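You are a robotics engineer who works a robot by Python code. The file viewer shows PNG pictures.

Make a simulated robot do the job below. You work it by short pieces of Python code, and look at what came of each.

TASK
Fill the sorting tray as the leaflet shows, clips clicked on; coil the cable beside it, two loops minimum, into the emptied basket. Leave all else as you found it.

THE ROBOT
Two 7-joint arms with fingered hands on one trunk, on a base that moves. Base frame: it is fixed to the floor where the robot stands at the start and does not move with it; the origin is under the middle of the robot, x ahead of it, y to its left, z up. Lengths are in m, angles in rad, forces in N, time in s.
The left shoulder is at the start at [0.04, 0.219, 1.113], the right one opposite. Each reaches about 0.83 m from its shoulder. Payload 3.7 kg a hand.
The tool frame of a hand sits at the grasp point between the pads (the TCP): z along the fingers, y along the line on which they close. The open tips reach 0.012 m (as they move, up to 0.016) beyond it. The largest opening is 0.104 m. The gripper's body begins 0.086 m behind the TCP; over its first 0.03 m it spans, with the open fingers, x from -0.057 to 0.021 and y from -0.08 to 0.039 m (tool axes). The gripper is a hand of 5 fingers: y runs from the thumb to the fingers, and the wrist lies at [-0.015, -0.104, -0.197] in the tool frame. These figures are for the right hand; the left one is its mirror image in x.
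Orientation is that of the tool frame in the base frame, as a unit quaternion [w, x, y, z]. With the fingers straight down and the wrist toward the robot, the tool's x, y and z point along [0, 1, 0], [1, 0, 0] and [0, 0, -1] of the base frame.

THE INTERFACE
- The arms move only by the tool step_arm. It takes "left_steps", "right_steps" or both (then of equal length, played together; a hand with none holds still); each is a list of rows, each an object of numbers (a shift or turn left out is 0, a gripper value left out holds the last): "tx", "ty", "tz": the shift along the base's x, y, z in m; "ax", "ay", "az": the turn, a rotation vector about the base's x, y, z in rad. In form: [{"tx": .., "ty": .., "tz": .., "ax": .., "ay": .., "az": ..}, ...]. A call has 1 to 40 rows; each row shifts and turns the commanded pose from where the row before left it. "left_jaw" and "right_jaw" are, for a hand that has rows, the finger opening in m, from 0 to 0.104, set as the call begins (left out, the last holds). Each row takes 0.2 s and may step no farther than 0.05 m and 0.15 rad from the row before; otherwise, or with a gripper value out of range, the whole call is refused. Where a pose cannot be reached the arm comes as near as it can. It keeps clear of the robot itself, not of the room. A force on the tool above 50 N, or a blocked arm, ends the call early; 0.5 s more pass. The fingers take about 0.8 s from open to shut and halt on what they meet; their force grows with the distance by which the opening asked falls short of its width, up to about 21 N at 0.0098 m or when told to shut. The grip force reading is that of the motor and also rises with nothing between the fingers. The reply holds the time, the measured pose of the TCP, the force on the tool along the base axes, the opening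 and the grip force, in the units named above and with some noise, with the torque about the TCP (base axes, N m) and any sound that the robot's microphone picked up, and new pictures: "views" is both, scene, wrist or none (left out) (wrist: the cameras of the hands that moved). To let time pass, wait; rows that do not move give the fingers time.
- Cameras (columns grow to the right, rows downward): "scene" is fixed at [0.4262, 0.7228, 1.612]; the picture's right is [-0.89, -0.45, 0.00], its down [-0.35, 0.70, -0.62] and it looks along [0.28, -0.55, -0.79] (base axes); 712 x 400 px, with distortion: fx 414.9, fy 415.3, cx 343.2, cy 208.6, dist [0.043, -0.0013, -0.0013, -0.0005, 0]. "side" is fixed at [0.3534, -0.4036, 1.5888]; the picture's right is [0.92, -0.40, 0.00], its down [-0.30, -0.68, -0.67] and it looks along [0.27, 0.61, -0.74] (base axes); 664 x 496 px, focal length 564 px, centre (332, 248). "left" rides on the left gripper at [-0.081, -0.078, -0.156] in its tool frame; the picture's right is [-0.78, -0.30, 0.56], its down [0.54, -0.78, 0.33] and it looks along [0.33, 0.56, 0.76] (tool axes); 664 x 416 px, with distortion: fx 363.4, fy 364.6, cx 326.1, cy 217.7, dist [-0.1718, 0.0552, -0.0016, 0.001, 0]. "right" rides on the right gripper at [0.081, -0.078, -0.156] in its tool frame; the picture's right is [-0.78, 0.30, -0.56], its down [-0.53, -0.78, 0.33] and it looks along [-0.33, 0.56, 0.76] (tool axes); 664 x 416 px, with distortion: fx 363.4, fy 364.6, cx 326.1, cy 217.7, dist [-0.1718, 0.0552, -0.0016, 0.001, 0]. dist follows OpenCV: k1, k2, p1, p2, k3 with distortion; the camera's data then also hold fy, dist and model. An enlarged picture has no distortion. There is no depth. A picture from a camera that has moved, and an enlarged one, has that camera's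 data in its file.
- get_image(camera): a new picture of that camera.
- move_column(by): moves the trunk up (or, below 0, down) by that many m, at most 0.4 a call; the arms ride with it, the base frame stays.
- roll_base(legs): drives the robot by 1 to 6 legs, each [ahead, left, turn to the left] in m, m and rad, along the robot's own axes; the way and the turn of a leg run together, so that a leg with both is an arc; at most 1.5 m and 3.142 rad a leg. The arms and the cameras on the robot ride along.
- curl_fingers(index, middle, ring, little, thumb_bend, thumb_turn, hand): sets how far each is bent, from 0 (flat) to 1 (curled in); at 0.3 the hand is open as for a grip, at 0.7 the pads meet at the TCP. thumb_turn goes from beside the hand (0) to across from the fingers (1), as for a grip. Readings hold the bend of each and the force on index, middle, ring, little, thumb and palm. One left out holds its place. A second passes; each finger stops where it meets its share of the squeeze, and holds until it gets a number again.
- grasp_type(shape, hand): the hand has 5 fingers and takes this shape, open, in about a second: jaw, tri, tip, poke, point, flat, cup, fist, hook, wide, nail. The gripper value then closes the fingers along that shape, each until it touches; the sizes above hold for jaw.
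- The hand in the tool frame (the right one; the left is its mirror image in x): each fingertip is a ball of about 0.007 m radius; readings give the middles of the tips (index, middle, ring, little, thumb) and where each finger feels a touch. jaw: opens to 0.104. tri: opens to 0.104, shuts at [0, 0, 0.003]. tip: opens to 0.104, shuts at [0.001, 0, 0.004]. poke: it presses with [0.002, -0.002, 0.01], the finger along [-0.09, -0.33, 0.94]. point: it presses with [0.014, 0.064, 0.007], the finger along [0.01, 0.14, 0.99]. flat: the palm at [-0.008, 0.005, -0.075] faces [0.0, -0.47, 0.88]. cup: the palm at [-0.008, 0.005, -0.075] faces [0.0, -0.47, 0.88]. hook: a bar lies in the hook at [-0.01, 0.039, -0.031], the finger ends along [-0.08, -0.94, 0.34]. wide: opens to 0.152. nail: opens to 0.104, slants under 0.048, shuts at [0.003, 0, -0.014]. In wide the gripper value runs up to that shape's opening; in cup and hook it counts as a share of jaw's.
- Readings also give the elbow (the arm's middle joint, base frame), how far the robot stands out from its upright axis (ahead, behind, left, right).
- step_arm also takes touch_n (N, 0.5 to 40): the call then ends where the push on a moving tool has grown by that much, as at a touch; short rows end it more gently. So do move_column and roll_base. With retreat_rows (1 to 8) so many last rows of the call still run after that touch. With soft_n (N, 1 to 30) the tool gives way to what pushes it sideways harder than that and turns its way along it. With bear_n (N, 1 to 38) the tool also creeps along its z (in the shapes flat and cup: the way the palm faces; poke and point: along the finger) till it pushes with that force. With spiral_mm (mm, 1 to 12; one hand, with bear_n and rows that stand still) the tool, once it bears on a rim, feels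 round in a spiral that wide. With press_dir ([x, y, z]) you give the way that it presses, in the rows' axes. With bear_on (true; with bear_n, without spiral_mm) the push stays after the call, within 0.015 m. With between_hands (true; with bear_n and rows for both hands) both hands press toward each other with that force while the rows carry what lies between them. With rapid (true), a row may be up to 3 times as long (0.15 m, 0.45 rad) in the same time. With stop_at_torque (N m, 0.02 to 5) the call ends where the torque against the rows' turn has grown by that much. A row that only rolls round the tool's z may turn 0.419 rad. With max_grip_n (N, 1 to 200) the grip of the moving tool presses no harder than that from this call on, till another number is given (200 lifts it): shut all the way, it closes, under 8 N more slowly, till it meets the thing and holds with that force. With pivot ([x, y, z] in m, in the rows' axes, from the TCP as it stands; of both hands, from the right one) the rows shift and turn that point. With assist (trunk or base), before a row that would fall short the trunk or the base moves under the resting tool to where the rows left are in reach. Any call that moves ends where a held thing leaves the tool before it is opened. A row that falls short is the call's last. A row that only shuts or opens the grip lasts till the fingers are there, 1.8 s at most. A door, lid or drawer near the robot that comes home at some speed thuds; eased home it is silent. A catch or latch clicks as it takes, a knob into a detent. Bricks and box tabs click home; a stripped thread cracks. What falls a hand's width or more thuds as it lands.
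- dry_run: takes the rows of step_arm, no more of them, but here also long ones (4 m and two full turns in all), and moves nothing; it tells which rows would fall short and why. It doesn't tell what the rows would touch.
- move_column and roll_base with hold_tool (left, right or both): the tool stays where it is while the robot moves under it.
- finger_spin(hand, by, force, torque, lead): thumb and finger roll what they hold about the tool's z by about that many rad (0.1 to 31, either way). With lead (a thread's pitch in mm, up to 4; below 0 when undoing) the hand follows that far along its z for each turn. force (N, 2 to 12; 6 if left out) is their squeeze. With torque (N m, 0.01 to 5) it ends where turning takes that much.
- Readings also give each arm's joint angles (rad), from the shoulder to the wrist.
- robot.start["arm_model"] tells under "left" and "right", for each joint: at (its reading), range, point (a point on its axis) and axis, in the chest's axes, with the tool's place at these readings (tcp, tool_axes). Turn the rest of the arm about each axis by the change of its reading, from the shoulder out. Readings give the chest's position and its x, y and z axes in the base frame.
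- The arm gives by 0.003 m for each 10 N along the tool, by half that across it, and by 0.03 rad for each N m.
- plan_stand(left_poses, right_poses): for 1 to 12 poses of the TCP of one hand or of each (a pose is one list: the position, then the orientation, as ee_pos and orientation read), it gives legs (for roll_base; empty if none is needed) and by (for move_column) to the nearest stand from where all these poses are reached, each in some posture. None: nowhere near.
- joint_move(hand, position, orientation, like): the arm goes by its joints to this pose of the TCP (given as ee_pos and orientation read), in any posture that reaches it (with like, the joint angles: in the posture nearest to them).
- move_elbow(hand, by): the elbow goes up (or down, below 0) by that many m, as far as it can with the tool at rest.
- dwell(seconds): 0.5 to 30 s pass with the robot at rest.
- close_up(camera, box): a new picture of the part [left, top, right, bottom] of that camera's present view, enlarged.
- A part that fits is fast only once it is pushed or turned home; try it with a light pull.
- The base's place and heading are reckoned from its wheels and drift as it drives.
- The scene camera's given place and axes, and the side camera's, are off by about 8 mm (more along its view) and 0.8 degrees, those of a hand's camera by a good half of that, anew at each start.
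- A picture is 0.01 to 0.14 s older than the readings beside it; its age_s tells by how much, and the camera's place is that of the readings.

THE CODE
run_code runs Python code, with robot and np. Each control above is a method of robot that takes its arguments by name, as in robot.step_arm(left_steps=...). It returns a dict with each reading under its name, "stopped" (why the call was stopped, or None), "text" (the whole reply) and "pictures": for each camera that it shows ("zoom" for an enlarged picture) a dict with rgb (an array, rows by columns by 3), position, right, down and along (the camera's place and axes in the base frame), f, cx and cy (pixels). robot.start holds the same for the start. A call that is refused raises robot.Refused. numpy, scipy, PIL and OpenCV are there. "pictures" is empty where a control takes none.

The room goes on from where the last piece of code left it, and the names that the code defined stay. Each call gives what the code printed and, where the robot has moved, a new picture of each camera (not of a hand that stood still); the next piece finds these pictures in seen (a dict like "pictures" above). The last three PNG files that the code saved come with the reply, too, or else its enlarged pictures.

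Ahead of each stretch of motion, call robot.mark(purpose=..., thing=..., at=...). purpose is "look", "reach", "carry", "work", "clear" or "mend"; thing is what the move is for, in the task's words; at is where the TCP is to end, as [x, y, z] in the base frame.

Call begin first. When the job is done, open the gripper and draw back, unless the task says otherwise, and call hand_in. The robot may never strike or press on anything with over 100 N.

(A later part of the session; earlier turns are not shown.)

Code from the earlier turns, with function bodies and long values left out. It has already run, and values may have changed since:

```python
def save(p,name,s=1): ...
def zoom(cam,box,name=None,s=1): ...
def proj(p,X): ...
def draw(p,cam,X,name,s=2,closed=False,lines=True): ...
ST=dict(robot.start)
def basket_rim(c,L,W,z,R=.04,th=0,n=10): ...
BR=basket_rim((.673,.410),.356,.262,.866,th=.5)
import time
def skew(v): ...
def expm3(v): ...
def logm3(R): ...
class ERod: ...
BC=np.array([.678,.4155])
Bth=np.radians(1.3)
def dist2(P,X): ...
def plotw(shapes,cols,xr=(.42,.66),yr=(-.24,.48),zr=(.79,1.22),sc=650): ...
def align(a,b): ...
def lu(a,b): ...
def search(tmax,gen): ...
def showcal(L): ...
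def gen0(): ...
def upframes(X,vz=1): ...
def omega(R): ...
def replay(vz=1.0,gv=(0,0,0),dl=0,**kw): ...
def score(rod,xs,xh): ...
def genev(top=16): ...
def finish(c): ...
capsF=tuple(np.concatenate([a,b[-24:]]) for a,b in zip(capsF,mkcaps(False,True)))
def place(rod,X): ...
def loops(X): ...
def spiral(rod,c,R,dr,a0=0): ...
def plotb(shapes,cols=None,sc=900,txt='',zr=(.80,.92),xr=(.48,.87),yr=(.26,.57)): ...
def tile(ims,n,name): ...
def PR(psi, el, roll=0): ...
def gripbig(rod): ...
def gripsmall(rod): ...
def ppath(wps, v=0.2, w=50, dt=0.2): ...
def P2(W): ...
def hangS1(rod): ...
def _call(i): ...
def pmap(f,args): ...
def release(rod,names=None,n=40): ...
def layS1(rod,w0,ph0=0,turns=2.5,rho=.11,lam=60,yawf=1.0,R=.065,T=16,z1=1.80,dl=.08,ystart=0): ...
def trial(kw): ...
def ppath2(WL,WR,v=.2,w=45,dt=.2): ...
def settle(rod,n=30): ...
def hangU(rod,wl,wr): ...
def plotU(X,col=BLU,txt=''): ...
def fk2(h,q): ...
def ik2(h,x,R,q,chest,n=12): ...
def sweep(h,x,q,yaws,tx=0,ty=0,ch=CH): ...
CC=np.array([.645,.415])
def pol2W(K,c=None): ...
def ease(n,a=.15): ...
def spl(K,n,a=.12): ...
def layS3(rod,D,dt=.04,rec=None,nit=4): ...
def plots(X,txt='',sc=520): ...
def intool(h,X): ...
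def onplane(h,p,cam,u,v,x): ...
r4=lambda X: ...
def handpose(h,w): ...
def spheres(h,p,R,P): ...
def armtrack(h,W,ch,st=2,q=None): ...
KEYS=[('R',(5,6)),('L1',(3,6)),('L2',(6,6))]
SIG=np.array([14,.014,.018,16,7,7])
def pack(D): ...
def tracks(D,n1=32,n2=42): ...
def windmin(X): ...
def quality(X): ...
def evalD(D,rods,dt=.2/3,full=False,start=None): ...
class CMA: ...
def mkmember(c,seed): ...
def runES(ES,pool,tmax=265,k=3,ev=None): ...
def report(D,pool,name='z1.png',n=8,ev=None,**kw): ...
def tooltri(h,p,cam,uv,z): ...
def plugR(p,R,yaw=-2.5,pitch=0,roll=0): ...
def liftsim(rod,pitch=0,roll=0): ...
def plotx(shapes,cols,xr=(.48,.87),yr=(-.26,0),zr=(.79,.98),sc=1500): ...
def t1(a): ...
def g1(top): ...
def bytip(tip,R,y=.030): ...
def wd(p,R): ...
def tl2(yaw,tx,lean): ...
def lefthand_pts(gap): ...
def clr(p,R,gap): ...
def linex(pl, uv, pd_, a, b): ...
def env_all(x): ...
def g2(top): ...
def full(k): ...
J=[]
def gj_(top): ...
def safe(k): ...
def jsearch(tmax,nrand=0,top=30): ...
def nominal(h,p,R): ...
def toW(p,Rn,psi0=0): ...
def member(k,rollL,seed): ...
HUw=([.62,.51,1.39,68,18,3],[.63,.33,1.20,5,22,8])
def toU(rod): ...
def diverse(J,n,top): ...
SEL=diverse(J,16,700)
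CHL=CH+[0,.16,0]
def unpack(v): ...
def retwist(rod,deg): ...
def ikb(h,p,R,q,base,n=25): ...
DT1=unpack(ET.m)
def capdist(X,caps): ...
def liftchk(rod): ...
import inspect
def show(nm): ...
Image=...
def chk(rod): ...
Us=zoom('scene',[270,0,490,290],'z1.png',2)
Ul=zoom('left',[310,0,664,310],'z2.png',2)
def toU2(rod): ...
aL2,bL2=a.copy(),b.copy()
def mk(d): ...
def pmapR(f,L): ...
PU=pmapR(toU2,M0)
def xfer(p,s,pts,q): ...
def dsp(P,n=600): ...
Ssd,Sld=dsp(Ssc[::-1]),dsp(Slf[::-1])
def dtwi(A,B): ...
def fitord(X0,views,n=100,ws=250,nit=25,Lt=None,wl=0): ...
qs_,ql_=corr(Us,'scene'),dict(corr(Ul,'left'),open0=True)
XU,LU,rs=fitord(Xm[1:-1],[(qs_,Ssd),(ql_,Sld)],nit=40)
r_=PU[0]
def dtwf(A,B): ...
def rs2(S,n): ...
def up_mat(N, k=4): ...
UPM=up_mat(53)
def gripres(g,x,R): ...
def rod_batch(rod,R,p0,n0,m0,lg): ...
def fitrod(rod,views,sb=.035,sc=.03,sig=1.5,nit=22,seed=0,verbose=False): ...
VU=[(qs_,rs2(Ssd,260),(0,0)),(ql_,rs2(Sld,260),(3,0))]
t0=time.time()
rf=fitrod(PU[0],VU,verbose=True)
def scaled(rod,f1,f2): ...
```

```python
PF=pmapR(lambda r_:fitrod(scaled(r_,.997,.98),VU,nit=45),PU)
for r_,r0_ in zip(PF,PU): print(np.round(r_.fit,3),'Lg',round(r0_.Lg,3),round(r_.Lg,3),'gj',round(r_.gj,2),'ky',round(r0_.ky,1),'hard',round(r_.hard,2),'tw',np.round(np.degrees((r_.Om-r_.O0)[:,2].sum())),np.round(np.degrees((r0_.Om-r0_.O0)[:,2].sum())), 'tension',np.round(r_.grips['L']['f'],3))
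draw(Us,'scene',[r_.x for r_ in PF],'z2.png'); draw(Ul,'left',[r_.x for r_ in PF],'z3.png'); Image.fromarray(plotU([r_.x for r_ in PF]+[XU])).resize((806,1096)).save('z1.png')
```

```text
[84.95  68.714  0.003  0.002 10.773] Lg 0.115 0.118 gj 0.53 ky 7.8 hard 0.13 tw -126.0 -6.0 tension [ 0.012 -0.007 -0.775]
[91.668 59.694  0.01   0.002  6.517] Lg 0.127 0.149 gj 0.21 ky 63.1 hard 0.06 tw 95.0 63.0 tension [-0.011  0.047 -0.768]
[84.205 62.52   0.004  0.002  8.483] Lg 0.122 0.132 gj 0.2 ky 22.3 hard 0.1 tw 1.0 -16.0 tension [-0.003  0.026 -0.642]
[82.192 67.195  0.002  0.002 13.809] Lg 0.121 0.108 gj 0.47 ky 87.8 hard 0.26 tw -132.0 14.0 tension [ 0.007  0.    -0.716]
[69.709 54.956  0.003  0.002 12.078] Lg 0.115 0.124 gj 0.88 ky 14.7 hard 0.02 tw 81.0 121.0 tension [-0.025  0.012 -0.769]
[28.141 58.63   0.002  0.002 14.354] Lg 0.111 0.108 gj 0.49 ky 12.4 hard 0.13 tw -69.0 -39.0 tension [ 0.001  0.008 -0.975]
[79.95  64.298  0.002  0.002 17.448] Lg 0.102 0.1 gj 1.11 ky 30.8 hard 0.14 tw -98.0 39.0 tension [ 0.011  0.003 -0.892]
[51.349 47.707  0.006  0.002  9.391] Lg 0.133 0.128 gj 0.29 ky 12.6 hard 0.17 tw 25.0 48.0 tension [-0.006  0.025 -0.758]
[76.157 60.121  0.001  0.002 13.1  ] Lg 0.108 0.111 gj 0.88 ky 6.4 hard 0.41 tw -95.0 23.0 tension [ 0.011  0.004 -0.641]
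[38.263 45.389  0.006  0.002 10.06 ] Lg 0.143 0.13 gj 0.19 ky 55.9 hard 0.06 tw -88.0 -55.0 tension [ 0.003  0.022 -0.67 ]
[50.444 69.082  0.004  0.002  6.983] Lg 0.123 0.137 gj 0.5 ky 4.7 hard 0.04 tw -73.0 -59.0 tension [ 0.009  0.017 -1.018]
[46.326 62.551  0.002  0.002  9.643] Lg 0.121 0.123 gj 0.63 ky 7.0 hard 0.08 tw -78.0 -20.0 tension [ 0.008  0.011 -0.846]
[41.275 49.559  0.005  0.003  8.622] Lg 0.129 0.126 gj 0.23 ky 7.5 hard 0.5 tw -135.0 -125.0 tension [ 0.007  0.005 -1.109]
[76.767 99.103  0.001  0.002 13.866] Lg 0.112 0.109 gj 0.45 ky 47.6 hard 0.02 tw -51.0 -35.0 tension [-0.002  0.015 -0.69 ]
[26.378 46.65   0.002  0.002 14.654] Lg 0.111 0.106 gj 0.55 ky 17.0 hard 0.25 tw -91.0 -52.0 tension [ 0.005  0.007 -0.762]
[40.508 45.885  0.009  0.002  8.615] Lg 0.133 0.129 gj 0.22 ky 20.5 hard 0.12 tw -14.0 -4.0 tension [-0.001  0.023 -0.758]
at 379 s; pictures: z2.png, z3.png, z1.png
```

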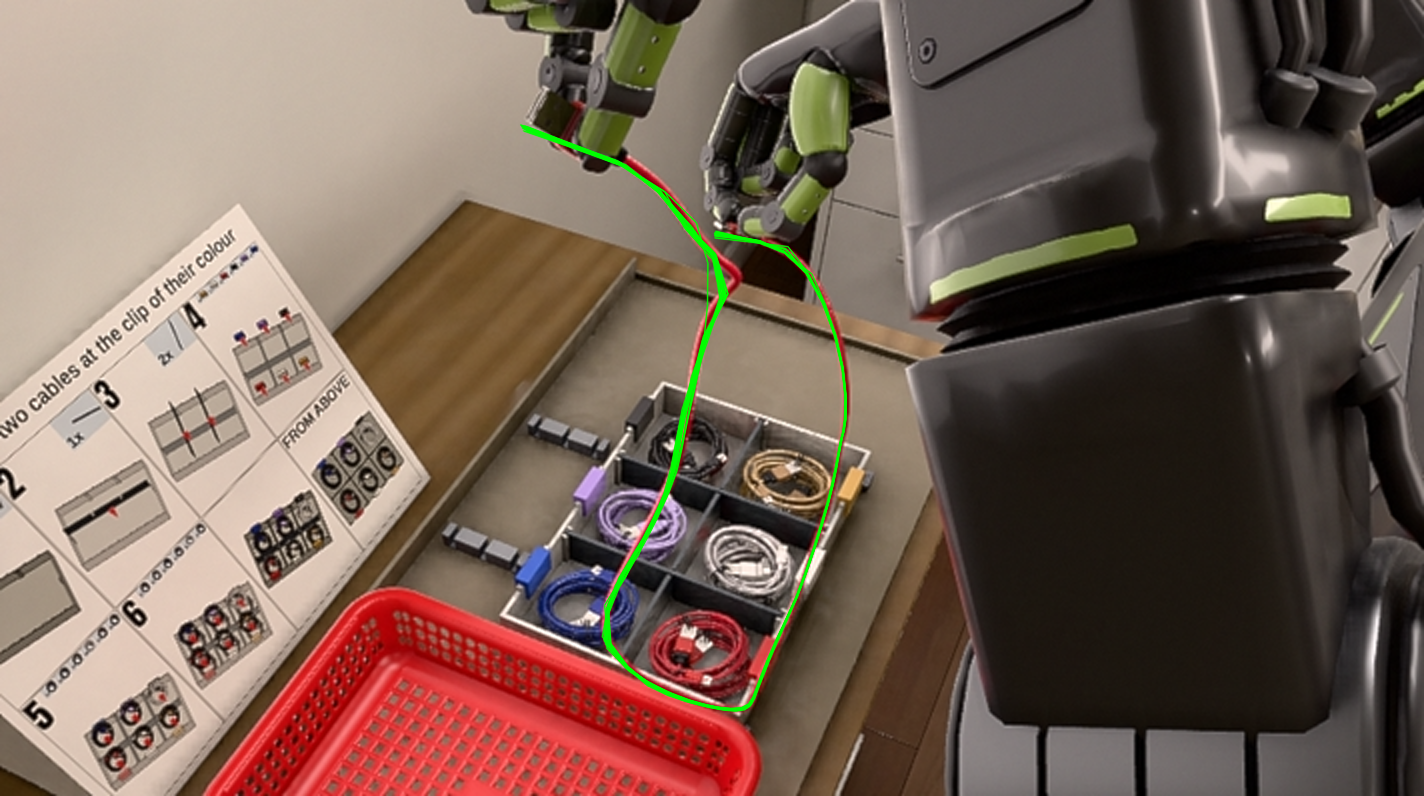

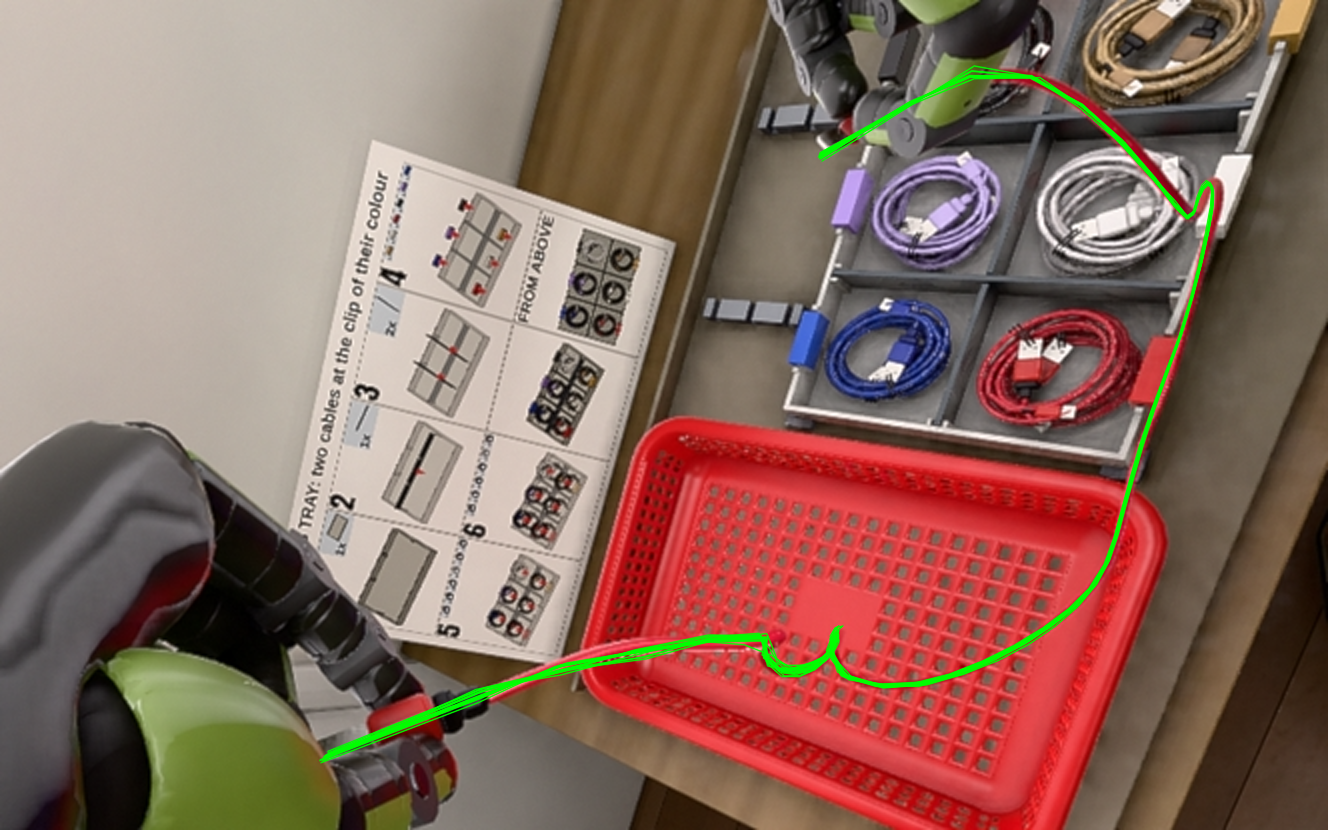

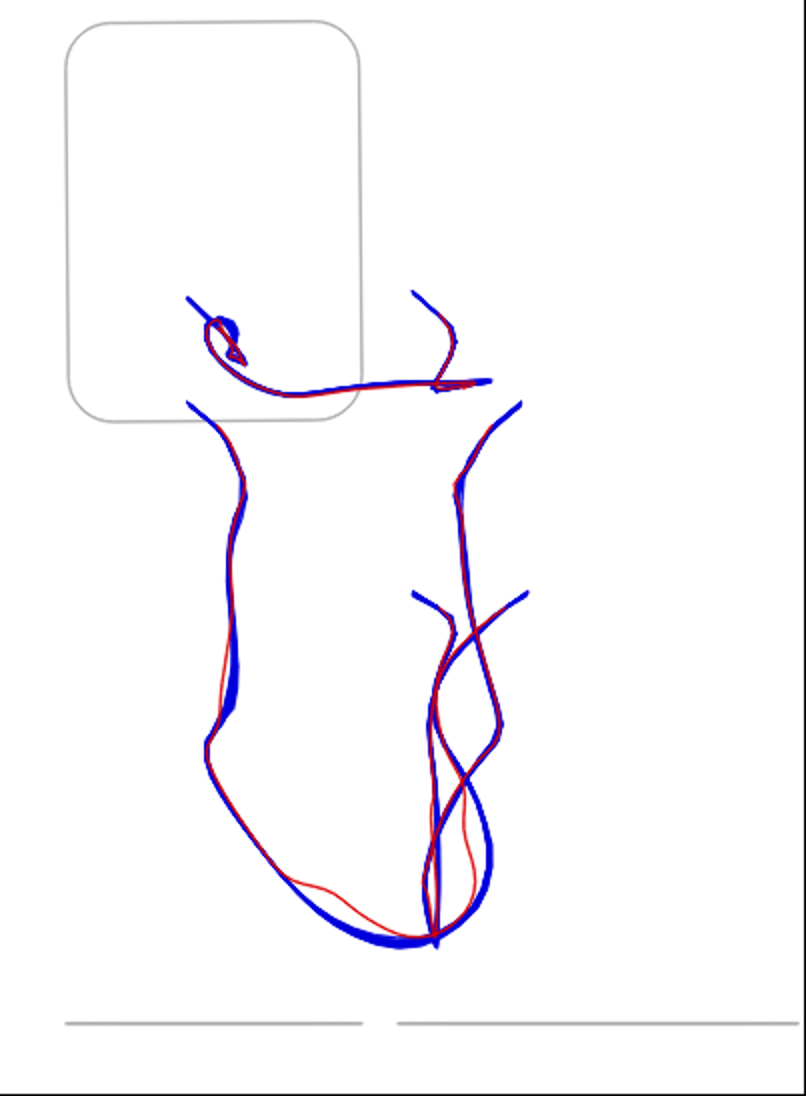

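```python
print(len(J),type(J[0]),[type(x) for x in J[0]], J[0][0], J[0][1]); print(np.round(sorted([j[0] for j in J])[:80],2)); print(SEL[0] if not hasattr(SEL[0],'x') else '')
print(KEYS,SIG,CC,CHL,HUw); 
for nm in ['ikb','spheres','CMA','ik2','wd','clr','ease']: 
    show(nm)
HUw=(aL2[-1].copy(),bL2[-1].copy())
t0=time.time(); report(DT1,PF); print(time.time()-t0)
```

```text
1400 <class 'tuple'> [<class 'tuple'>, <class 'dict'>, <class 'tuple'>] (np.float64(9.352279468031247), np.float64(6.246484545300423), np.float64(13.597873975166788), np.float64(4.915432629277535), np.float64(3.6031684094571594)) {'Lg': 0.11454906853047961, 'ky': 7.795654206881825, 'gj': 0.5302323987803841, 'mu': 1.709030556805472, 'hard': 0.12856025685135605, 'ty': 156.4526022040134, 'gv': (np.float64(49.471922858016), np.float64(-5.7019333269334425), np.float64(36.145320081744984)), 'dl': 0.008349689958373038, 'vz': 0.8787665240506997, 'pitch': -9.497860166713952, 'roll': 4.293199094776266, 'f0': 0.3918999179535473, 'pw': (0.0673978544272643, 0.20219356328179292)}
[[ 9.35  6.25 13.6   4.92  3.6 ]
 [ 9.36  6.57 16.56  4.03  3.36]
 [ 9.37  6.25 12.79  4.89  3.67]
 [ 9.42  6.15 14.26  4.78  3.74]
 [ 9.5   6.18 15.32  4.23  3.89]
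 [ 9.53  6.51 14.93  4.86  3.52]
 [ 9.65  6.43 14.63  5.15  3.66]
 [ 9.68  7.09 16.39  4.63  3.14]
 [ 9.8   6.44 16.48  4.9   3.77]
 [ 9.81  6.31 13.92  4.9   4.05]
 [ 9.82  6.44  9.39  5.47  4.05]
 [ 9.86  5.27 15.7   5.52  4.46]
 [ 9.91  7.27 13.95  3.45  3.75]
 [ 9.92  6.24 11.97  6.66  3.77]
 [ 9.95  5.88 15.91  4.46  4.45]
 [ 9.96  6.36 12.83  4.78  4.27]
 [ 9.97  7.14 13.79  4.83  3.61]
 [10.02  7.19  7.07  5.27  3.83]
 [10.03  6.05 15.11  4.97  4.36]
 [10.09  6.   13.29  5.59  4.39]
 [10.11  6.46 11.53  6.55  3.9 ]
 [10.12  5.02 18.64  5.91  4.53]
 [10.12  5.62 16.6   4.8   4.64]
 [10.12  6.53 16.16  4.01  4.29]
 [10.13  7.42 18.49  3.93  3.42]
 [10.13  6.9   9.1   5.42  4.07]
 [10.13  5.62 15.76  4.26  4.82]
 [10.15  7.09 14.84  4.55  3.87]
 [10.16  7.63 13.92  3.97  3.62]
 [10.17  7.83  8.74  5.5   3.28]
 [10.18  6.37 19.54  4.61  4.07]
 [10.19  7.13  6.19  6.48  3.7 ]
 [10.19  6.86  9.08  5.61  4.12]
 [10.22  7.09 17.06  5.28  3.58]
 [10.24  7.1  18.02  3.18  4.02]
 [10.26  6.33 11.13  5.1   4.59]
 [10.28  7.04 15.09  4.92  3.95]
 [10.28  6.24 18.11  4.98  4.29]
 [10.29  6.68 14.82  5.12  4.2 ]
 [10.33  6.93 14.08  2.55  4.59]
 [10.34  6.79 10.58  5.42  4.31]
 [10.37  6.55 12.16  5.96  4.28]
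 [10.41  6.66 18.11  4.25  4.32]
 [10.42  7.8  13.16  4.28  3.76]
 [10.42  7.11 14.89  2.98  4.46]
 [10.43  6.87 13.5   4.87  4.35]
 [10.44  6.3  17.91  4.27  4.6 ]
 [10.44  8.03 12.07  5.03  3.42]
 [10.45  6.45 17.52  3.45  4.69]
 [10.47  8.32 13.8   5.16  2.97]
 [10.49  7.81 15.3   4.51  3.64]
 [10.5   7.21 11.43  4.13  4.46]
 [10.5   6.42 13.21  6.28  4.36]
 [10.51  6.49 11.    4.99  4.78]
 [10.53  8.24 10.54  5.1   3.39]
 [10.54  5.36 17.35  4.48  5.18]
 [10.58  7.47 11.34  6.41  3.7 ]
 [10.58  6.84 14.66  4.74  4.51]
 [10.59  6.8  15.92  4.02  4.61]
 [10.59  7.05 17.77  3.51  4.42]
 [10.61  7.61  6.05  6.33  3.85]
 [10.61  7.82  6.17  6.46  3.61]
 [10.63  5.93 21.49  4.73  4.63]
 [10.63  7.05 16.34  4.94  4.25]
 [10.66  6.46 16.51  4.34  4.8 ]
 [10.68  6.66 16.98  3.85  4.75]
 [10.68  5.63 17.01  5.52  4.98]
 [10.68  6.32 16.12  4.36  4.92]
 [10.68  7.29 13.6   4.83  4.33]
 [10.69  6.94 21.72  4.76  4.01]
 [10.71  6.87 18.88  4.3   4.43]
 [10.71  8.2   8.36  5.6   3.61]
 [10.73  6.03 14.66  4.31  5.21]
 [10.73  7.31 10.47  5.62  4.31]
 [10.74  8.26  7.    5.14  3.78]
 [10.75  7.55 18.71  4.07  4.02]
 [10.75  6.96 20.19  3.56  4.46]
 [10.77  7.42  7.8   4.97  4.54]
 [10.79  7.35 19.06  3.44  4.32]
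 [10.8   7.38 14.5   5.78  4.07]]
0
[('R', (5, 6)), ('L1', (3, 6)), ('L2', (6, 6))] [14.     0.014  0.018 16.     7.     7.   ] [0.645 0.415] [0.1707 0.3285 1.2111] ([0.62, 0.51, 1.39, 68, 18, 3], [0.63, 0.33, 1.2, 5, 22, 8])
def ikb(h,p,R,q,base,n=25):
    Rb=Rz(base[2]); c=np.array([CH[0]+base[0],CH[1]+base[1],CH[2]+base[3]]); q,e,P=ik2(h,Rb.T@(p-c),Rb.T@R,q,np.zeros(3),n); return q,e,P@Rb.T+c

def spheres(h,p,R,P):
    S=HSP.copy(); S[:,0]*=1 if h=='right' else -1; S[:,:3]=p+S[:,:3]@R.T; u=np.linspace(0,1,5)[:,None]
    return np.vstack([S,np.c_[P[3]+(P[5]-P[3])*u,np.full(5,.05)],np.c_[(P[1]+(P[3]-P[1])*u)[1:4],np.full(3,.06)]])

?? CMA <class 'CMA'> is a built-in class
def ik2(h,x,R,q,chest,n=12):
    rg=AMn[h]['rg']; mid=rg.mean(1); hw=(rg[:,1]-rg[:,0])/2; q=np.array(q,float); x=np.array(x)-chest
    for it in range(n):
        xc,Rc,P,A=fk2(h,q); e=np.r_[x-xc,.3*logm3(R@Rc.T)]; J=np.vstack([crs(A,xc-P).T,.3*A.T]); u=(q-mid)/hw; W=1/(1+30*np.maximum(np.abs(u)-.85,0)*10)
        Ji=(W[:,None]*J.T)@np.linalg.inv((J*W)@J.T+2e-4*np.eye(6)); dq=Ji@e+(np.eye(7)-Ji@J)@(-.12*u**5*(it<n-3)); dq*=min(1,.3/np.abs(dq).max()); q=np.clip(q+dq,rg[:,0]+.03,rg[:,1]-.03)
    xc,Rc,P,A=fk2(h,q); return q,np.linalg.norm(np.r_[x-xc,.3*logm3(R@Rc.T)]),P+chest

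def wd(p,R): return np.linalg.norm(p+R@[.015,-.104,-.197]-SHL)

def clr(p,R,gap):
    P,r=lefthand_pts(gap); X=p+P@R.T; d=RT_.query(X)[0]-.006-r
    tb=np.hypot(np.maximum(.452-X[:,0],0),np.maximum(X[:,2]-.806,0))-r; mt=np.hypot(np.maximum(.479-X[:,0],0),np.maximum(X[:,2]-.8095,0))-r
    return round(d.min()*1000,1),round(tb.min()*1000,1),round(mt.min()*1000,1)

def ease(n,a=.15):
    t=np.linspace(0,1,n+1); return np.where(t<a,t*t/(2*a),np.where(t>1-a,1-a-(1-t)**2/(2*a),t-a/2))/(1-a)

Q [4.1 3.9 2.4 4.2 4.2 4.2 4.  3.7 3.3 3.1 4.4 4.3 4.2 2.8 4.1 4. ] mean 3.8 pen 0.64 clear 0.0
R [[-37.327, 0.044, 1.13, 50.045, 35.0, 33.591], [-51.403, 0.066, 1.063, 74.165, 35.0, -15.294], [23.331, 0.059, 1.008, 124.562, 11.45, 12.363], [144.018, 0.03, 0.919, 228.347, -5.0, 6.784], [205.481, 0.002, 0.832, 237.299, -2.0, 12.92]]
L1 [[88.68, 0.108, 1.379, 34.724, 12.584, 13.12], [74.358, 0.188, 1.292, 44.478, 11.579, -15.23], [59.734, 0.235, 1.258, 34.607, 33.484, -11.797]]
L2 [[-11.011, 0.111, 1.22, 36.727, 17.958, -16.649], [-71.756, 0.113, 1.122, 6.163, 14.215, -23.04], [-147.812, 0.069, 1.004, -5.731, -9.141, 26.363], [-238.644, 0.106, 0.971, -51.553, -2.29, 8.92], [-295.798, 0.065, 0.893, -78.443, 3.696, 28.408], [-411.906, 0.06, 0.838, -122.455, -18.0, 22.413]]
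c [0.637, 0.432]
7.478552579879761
at 379 s; pictures: z1.png
```

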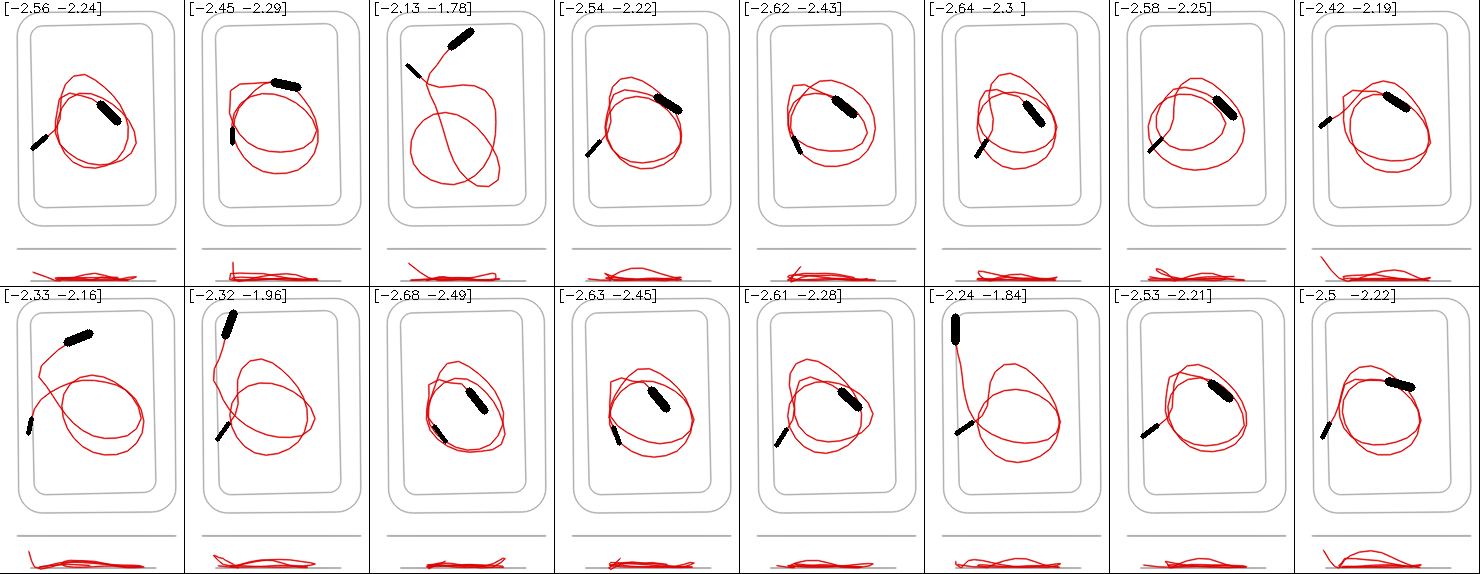

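```python
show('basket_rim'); print(BC,np.degrees(Bth),BR[:,2].mean(),BR[:,0].min(),BR[:,0].max(),BR[:,1].min(),BR[:,1].max())
Bl=zoom('left',[400,140,640,340]); Br=zoom('right',[95,180,315,416]); Bs=zoom('scene',[185,205,405,390])
for p_,c_,n_ in ((Bl,'left','z1.png'),(Br,'right','z2.png'),(Bs,'scene','z3.png')):
    draw(p_,c_,[BR,basket_rim(BC,.303,.203,.8125,.02,1.3),np.array([[BC[0]-.004,BC[1],.8125],[BC[0]+.004,BC[1],.8125],[BC[0],BC[1],.8125],[BC[0],BC[1]-.004,.8125],[BC[0],BC[1]+.004,.8125]])],n_,s=2)
t0=time.time(); CAND=[]
def cand(i):
    try:
        r_=fitrod(scaled(toU2(member(J[i][1],78,i)),.997,.98),VU,nit=30); r_.j=(i,J[i][0][0]); return r_
    except Exception as e: r_=PF[0].clone(); r_.fit=(999,999); r_.j=(i,99); return r_
i0=0
while time.time()-t0<235:
    CAND+=pmapR(cand,range(i0,i0+8)); i0+=8
print(i0, np.sort([round(c.fit[0]+c.fit[1]) for c in CAND]))
```

```text
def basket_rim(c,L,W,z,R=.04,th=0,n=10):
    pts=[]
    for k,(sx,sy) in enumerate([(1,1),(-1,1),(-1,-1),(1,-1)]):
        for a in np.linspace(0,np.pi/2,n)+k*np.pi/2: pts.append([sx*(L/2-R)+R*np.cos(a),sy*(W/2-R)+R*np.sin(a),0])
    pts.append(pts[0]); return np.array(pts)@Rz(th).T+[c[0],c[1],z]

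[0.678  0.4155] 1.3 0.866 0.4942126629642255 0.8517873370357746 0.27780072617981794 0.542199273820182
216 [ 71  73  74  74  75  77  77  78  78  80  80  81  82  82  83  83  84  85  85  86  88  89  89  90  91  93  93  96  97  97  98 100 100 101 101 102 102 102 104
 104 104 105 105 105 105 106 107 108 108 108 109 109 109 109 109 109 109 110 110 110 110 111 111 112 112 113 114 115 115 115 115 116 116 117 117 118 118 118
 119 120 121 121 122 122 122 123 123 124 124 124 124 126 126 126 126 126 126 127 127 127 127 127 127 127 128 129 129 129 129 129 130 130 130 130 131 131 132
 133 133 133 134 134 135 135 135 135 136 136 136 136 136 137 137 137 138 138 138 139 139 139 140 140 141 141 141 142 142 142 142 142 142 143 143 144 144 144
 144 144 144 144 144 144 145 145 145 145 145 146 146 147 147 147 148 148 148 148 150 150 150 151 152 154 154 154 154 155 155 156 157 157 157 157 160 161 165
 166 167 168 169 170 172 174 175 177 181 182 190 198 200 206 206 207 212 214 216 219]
at 379 s; pictures: z1.png, z2.png, z3.png
```

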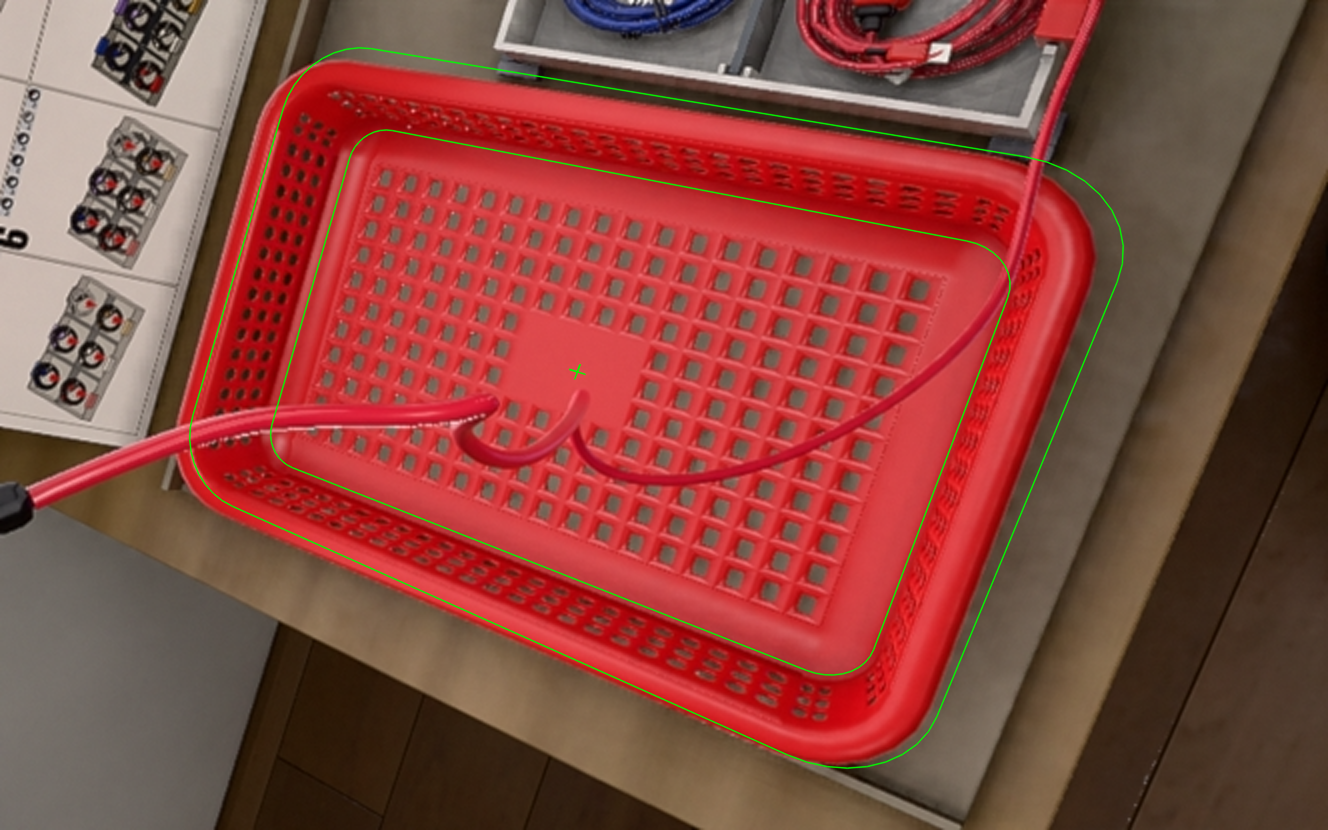

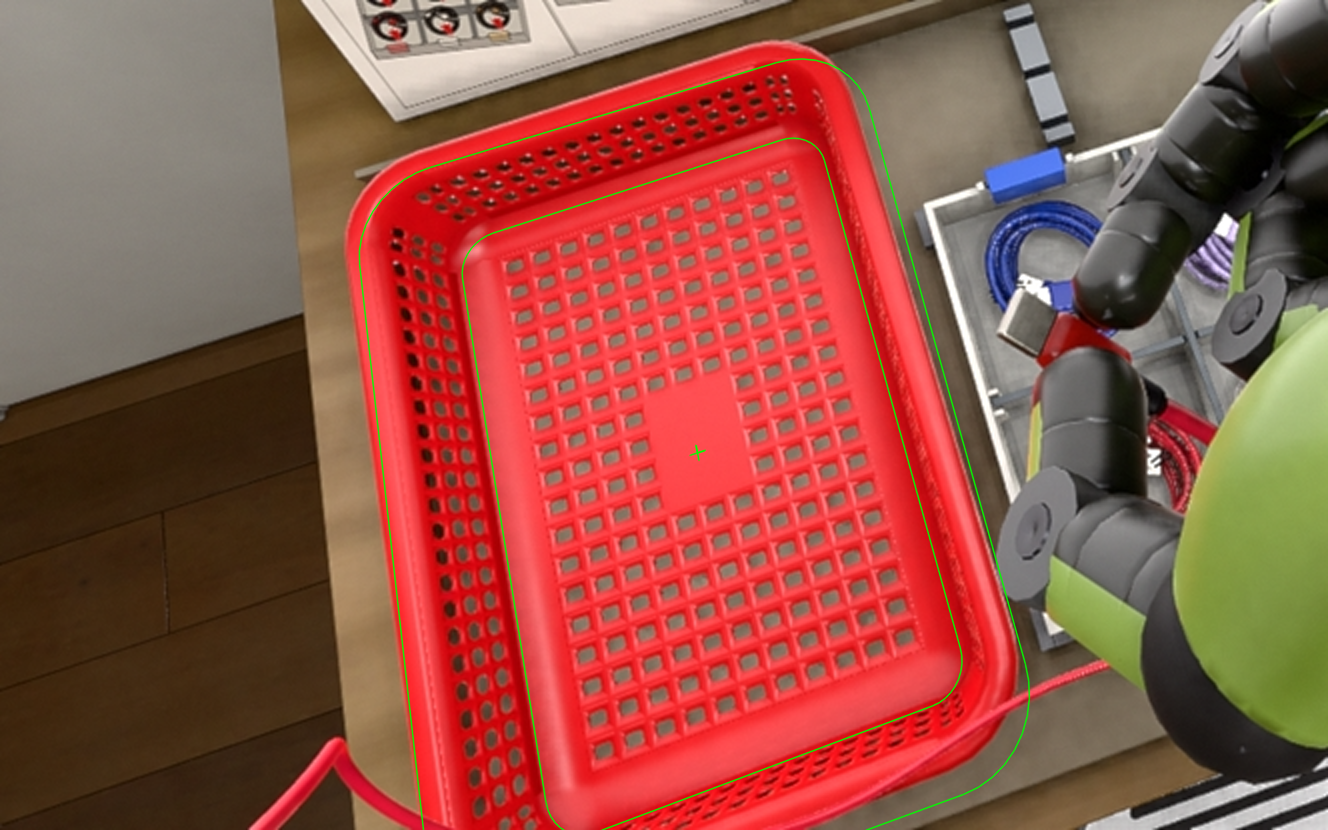

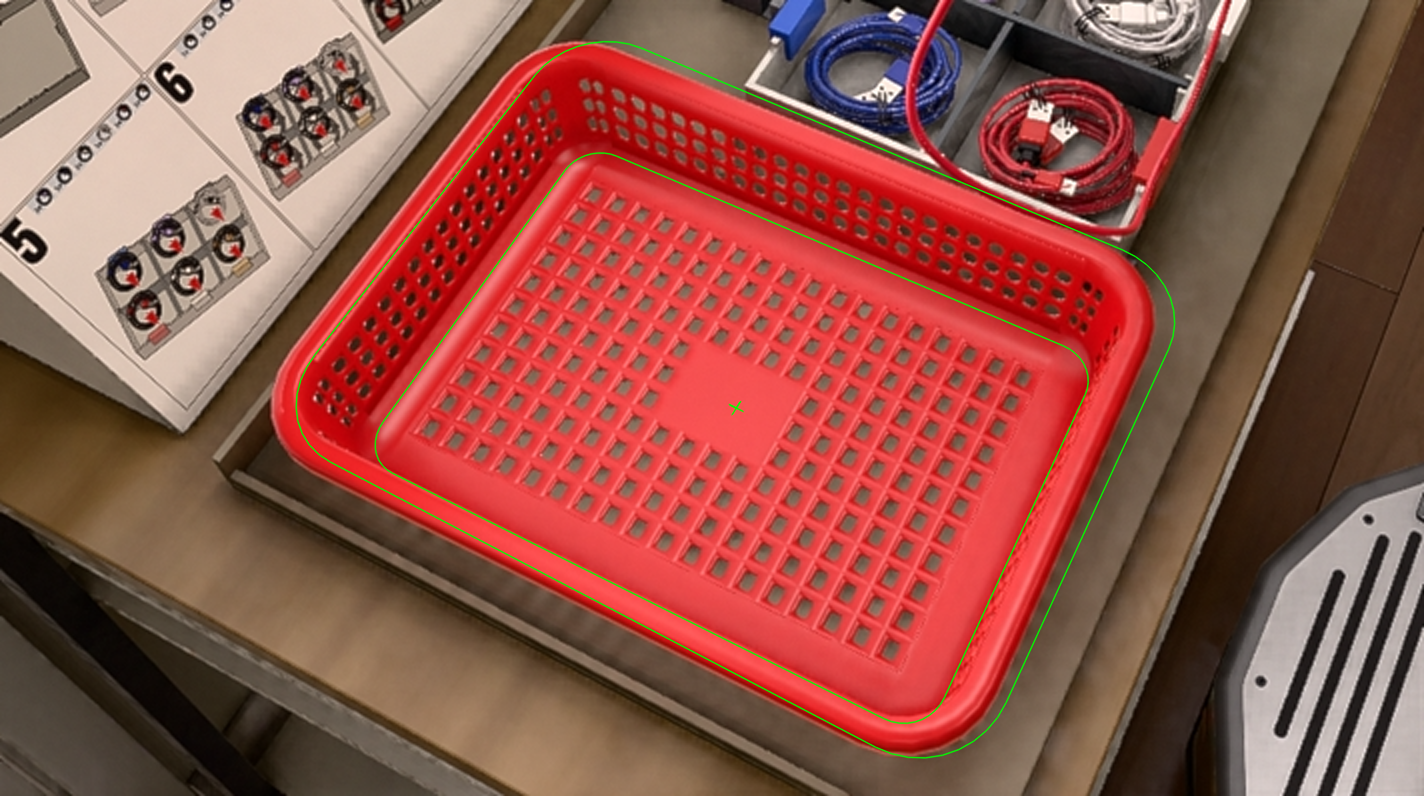

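```python
dB=np.array([.682,.4147])-BC; BC=BC+dB; BR=BR+np.r_[.682-BR[:-1,0].mean(),.4147-BR[:-1,1].mean(),0]
capsB=(capsF[0][-24:]+np.r_[dB,0],capsF[1][-24:]+np.r_[dB,0],capsF[2][-24:])
ALLC=CAND+PF
for r_ in ALLC: r_.caps=capsB
sc_=np.array([c.fit[0]+c.fit[1]+4*c.j[1] for c in CAND]); o=np.argsort(sc_)
for i in o[:40]:
    c=CAND[i]; print(i,round(sc_[i]),np.round(c.fit[:2]),'Lg',round(c.Lg,3),'gj',round(c.gj,2),'ky',round(c.par['ky'],1),round(c.ky,1),'ty',round(c.ty),'hard',round(c.hard,2),'pw',round(c.par['pw'][1],2),'tw',np.round(np.degrees((c.Om-c.O0)[:,2].sum())),'mu',round(c.mu,2),'f0',round(J[i][1]['f0'],2))
POOL=[CAND[i] for i in o[:32]]
report(DT1,POOL)
```

```text
135 117 [27. 44.] Lg 0.105 gj 0.85 ky 14.8 14.8 ty 50 hard 0.14 pw 0.32 tw -94.0 mu 1.2 f0 0.41
111 118 [26. 47.] Lg 0.106 gj 0.55 ky 17.0 17.0 ty 28 hard 0.25 pw 0.17 tw -91.0 mu 0.77 f0 0.37
132 119 [28. 45.] Lg 0.108 gj 0.47 ky 15.4 15.4 ty 34 hard 0.22 pw 0.19 tw -94.0 mu 0.76 f0 0.34
89 120 [26. 51.] Lg 0.12 gj 0.52 ky 7.1 10.6 ty 79 hard 0.19 pw 0.18 tw -94.0 mu 1.23 f0 0.37
79 122 [32. 46.] Lg 0.11 gj 0.4 ky 13.9 13.9 ty 30 hard 0.19 pw 0.2 tw -101.0 mu 1.61 f0 0.33
173 123 [28. 47.] Lg 0.119 gj 0.43 ky 7.3 10.8 ty 164 hard 0.5 pw 0.43 tw -98.0 mu 0.68 f0 0.75
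212 123 [30. 44.] Lg 0.109 gj 0.36 ky 15.8 15.8 ty 27 hard 0.21 pw 0.22 tw -89.0 mu 1.23 f0 0.31
96 123 [31. 48.] Lg 0.117 gj 0.38 ky 9.0 10.8 ty 141 hard 0.48 pw 0.36 tw -110.0 mu 1.4 f0 0.69
159 124 [29. 48.] Lg 0.113 gj 0.37 ky 11.6 11.7 ty 31 hard 0.2 pw 0.2 tw -105.0 mu 1.49 f0 0.33
179 125 [30. 47.] Lg 0.117 gj 0.44 ky 8.0 11.1 ty 121 hard 0.5 pw 0.4 tw -106.0 mu 1.61 f0 0.66
101 127 [34. 48.] Lg 0.109 gj 0.39 ky 14.5 14.5 ty 35 hard 0.22 pw 0.18 tw -105.0 mu 1.64 f0 0.31
58 127 [35. 49.] Lg 0.126 gj 0.72 ky 5.8 9.2 ty 231 hard 0.14 pw 0.24 tw -79.0 mu 0.94 f0 0.47
151 127 [31. 49.] Lg 0.117 gj 0.45 ky 8.8 11.2 ty 152 hard 0.46 pw 0.43 tw -107.0 mu 1.14 f0 0.69
197 128 [30. 50.] Lg 0.123 gj 0.79 ky 6.2 9.8 ty 196 hard 0.2 pw 0.2 tw -75.0 mu 1.63 f0 0.39
152 129 [34. 49.] Lg 0.11 gj 0.41 ky 16.9 16.9 ty 41 hard 0.17 pw 0.27 tw -104.0 mu 0.84 f0 0.36
170 129 [32. 50.] Lg 0.111 gj 0.33 ky 12.7 12.7 ty 46 hard 0.21 pw 0.21 tw -116.0 mu 1.47 f0 0.32
143 130 [34. 50.] Lg 0.11 gj 0.42 ky 13.3 13.3 ty 38 hard 0.25 pw 0.15 tw -111.0 mu 1.05 f0 0.29
131 131 [34. 51.] Lg 0.116 gj 0.44 ky 9.1 11.4 ty 127 hard 0.5 pw 0.42 tw -115.0 mu 1.31 f0 0.7
171 131 [37. 47.] Lg 0.128 gj 0.87 ky 5.1 8.8 ty 184 hard 0.15 pw 0.24 tw -69.0 mu 0.71 f0 0.48
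80 131 [41. 47.] Lg 0.129 gj 0.68 ky 5.0 8.5 ty 200 hard 0.13 pw 0.25 tw -82.0 mu 1.41 f0 0.45
178 134 [34. 52.] Lg 0.114 gj 0.47 ky 10.5 11.8 ty 136 hard 0.44 pw 0.47 tw -114.0 mu 1.44 f0 0.7
121 134 [41. 48.] Lg 0.118 gj 0.63 ky 6.4 11.1 ty 273 hard 0.23 pw 0.11 tw -84.0 mu 1.3 f0 0.37
7 134 [46. 50.] Lg 0.12 gj 0.74 ky 6.2 10.5 ty 270 hard 0.23 pw 0.12 tw -88.0 mu 1.29 f0 0.37
208 138 [35. 54.] Lg 0.126 gj 0.89 ky 6.4 9.1 ty 188 hard 0.13 pw 0.25 tw -73.0 mu 1.65 f0 0.49
163 138 [41. 50.] Lg 0.126 gj 0.23 ky 7.5 8.6 ty 270 hard 0.5 pw 0.52 tw -135.0 mu 1.49 f0 0.8
1 138 [47. 54.] Lg 0.117 gj 0.78 ky 7.0 11.2 ty 300 hard 0.22 pw 0.13 tw -91.0 mu 1.16 f0 0.35
214 139 [36. 54.] Lg 0.124 gj 0.55 ky 6.0 9.5 ty 114 hard 0.14 pw 0.19 tw -98.0 mu 0.7 f0 0.39
11 140 [41. 59.] Lg 0.124 gj 0.49 ky 6.5 9.0 ty 119 hard 0.11 pw 0.19 tw -109.0 mu 0.74 f0 0.37
174 141 [41. 52.] Lg 0.108 gj 0.69 ky 16.4 16.4 ty 30 hard 0.08 pw 0.23 tw -111.0 mu 1.61 f0 0.41
211 142 [36. 57.] Lg 0.115 gj 0.57 ky 8.5 11.7 ty 141 hard 0.14 pw 0.23 tw -114.0 mu 1.09 f0 0.38
125 144 [42. 56.] Lg 0.118 gj 0.58 ky 7.7 10.8 ty 138 hard 0.12 pw 0.2 tw -114.0 mu 1.54 f0 0.37
95 144 [45. 56.] Lg 0.12 gj 0.57 ky 7.1 10.2 ty 131 hard 0.14 pw 0.21 tw -106.0 mu 1.2 f0 0.4
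26 144 [47. 57.] Lg 0.125 gj 0.65 ky 6.1 9.2 ty 180 hard 0.11 pw 0.25 tw -90.0 mu 1.14 f0 0.46
176 145 [44. 53.] Lg 0.121 gj 0.27 ky 9.1 9.6 ty 32 hard 0.5 pw 0.57 tw -133.0 mu 1.6 f0 0.73
63 145 [52. 50.] Lg 0.126 gj 0.69 ky 4.6 9.0 ty 230 hard 0.22 pw 0.11 tw -79.0 mu 1.22 f0 0.4
187 145 [46. 51.] Lg 0.13 gj 0.51 ky 4.8 8.4 ty 79 hard 0.17 pw 0.11 tw -85.0 mu 0.88 f0 0.36
106 146 [41. 61.] Lg 0.119 gj 0.51 ky 7.9 10.5 ty 86 hard 0.14 pw 0.18 tw -117.0 mu 1.68 f0 0.34
35 146 [51. 54.] Lg 0.104 gj 1.13 ky 15.6 15.6 ty 92 hard 0.13 pw 0.23 tw -91.0 mu 0.97 f0 0.46
91 146 [47. 56.] Lg 0.119 gj 0.55 ky 6.9 10.6 ty 113 hard 0.21 pw 0.2 tw -107.0 mu 0.91 f0 0.39
98 148 [50. 54.] Lg 0.127 gj 0.52 ky 6.0 9.0 ty 115 hard 0.17 pw 0.18 tw -107.0 mu 1.64 f0 0.43
Q [4.1 4.1 4.2 4.1 4.2 4.1 4.2 4.2 4.2 4.2 4.2 4.4 4.3 4.4 4.2 4.2 4.2 4.2 4.2 4.4 4.2 4.  4.4 4.4 4.2 4.4 4.  3.7 4.2 4.2 4.1 4.2] mean 4.19 pen 0.64 clear 0.0
R [[-37.327, 0.044, 1.13, 50.045, 35.0, 33.591], [-51.403, 0.066, 1.063, 74.165, 35.0, -15.294], [23.331, 0.059, 1.008, 124.562, 11.45, 12.363], [144.018, 0.03, 0.919, 228.347, -5.0, 6.784], [205.481, 0.002, 0.832, 237.299, -2.0, 12.92]]
L1 [[88.68, 0.108, 1.379, 34.724, 12.584, 13.12], [74.358, 0.188, 1.292, 44.478, 11.579, -15.23], [59.734, 0.235, 1.258, 34.607, 33.484, -11.797]]
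L2 [[-11.011, 0.111, 1.22, 36.727, 17.958, -16.649], [-71.756, 0.113, 1.122, 6.163, 14.215, -23.04], [-147.812, 0.069, 1.004, -5.731, -9.141, 26.363], [-238.644, 0.106, 0.971, -51.553, -2.29, 8.92], [-295.798, 0.065, 0.893, -78.443, 3.696, 28.408], [-411.906, 0.06, 0.838, -122.455, -18.0, 22.413]]
c [0.637, 0.432]
at 379 s; pictures: z1.png
```

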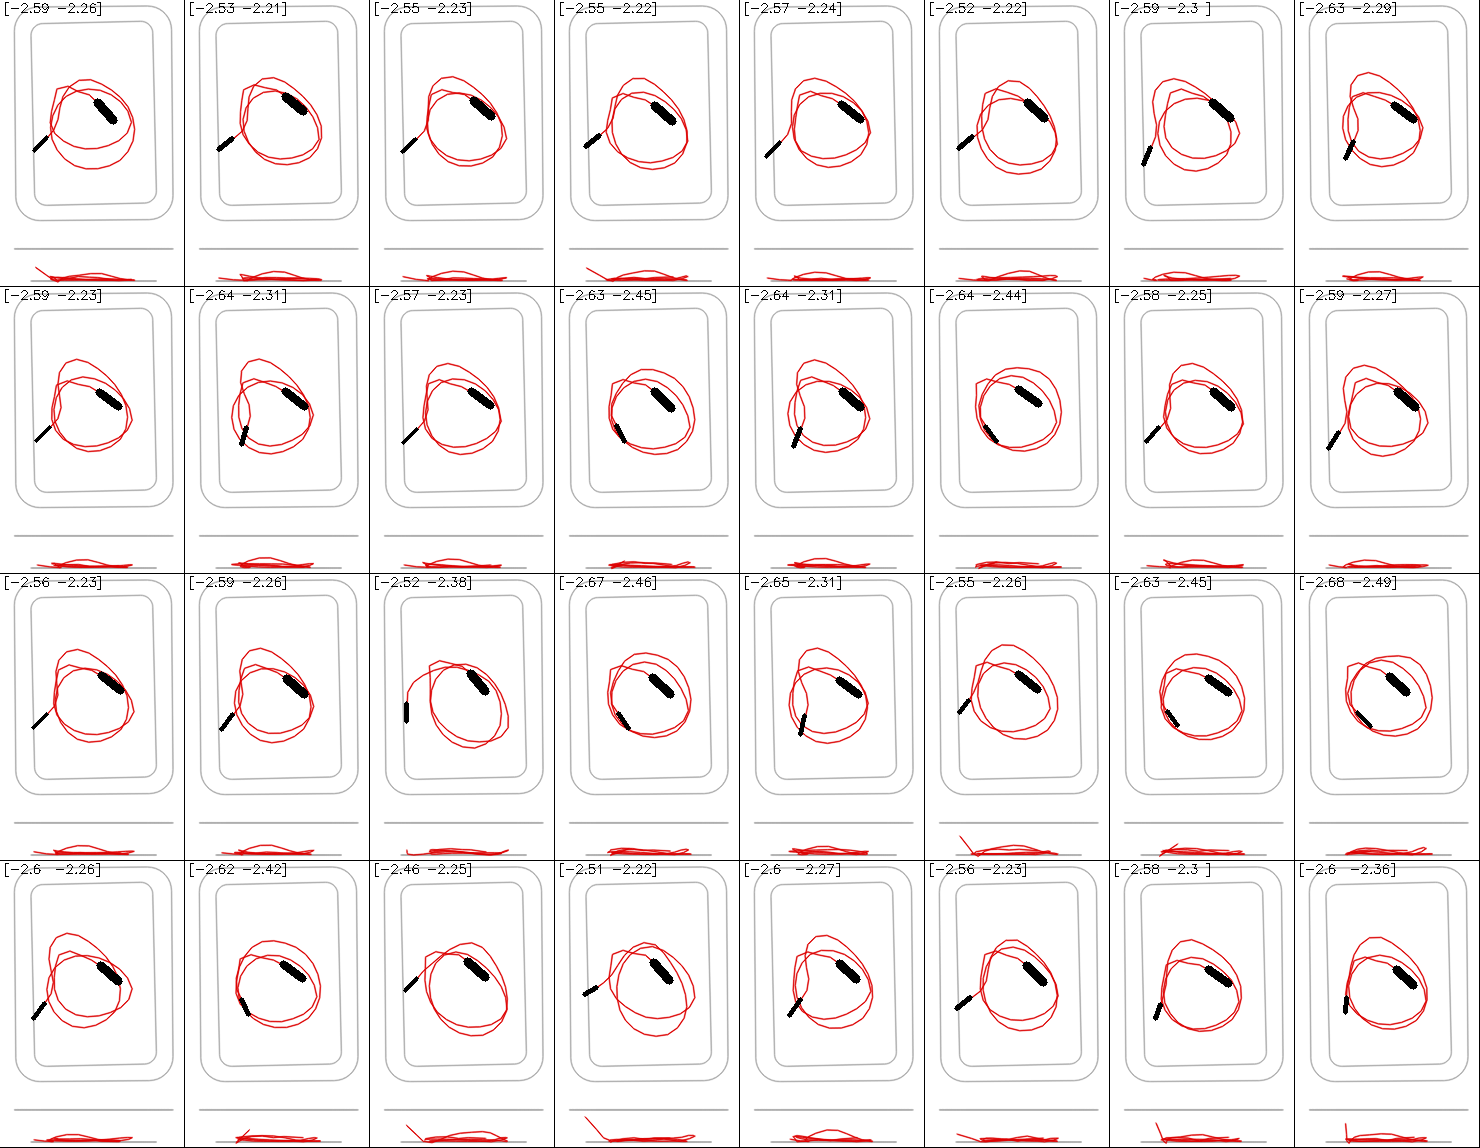

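```python
Sd=zoom('side',[0,0,340,250],'z1.png',2); Ssn=zoom('scene',[330,190,712,400],'z2.png',2)
sd0=seen['side'] if 'side' in seen else None
print(ST['text'][-700:])
print(robot.start.keys())
save(robot.start['pictures']['side'],'z3.png',2)
```

```text
0064, -0.013], [-0.0076, -0.0032, -0.0566], [-0.0245, -0.005, -0.0638], [-0.0367, -0.0059, -0.0688], [0.003, -0.0134, -0.0138]]
right_touch: [[-0.0001, 0.0005, -0.0086], -, -, -, [-0.0009, -0.0082, -0.0068]]
right_joint angles: [2.133, 0.316, -1.48, 1.822, 1.552, -1.548, 2.414]
right_elbow: [0.4629, -0.1308, 1.3784]
left joints allow a turn about the tool's z of: [0.873, -2.094]
right joints allow a turn about the tool's z of: [1.571, -1.745]
trunk travel left (down, up): [-0.45, 0.021]
robot x, y, heading: [0.1695, 0.1676, -0.0]
stands out: [0.478, 0.306, 0.477, 0.354]
chest position: [0.1703, 0.1707, 1.2133]
chest axes: [[1.0, -0.002, -0.0021], [0.002, 1.0, -0.0009], [0.0021, 0.0009, 1.0]]
dict_keys(['stopped', 'text', 'clock', 'left_ee_pos', 'left_orientation', 'left_force', 'left_moment', 'left_finger_gap', 'left_grasp_force', 'left_shape', 'left_bend', 'left_finger forces', 'left_fingertips', 'left_joint angles', 'left_elbow', 'right_ee_pos', 'right_orientation', 'right_force', 'right_moment', 'right_finger_gap', 'right_grasp_force', 'right_shape', 'right_bend', 'right_finger forces', 'right_fingertips', 'right_joint angles', 'right_elbow', 'trunk travel left (down, up)', 'robot x, y, heading', 'stands out', 'chest position', 'chest axes', 'pictures', 'arm_model'])
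at 379 s; pictures: z1.png, z2.png, z3.png
```

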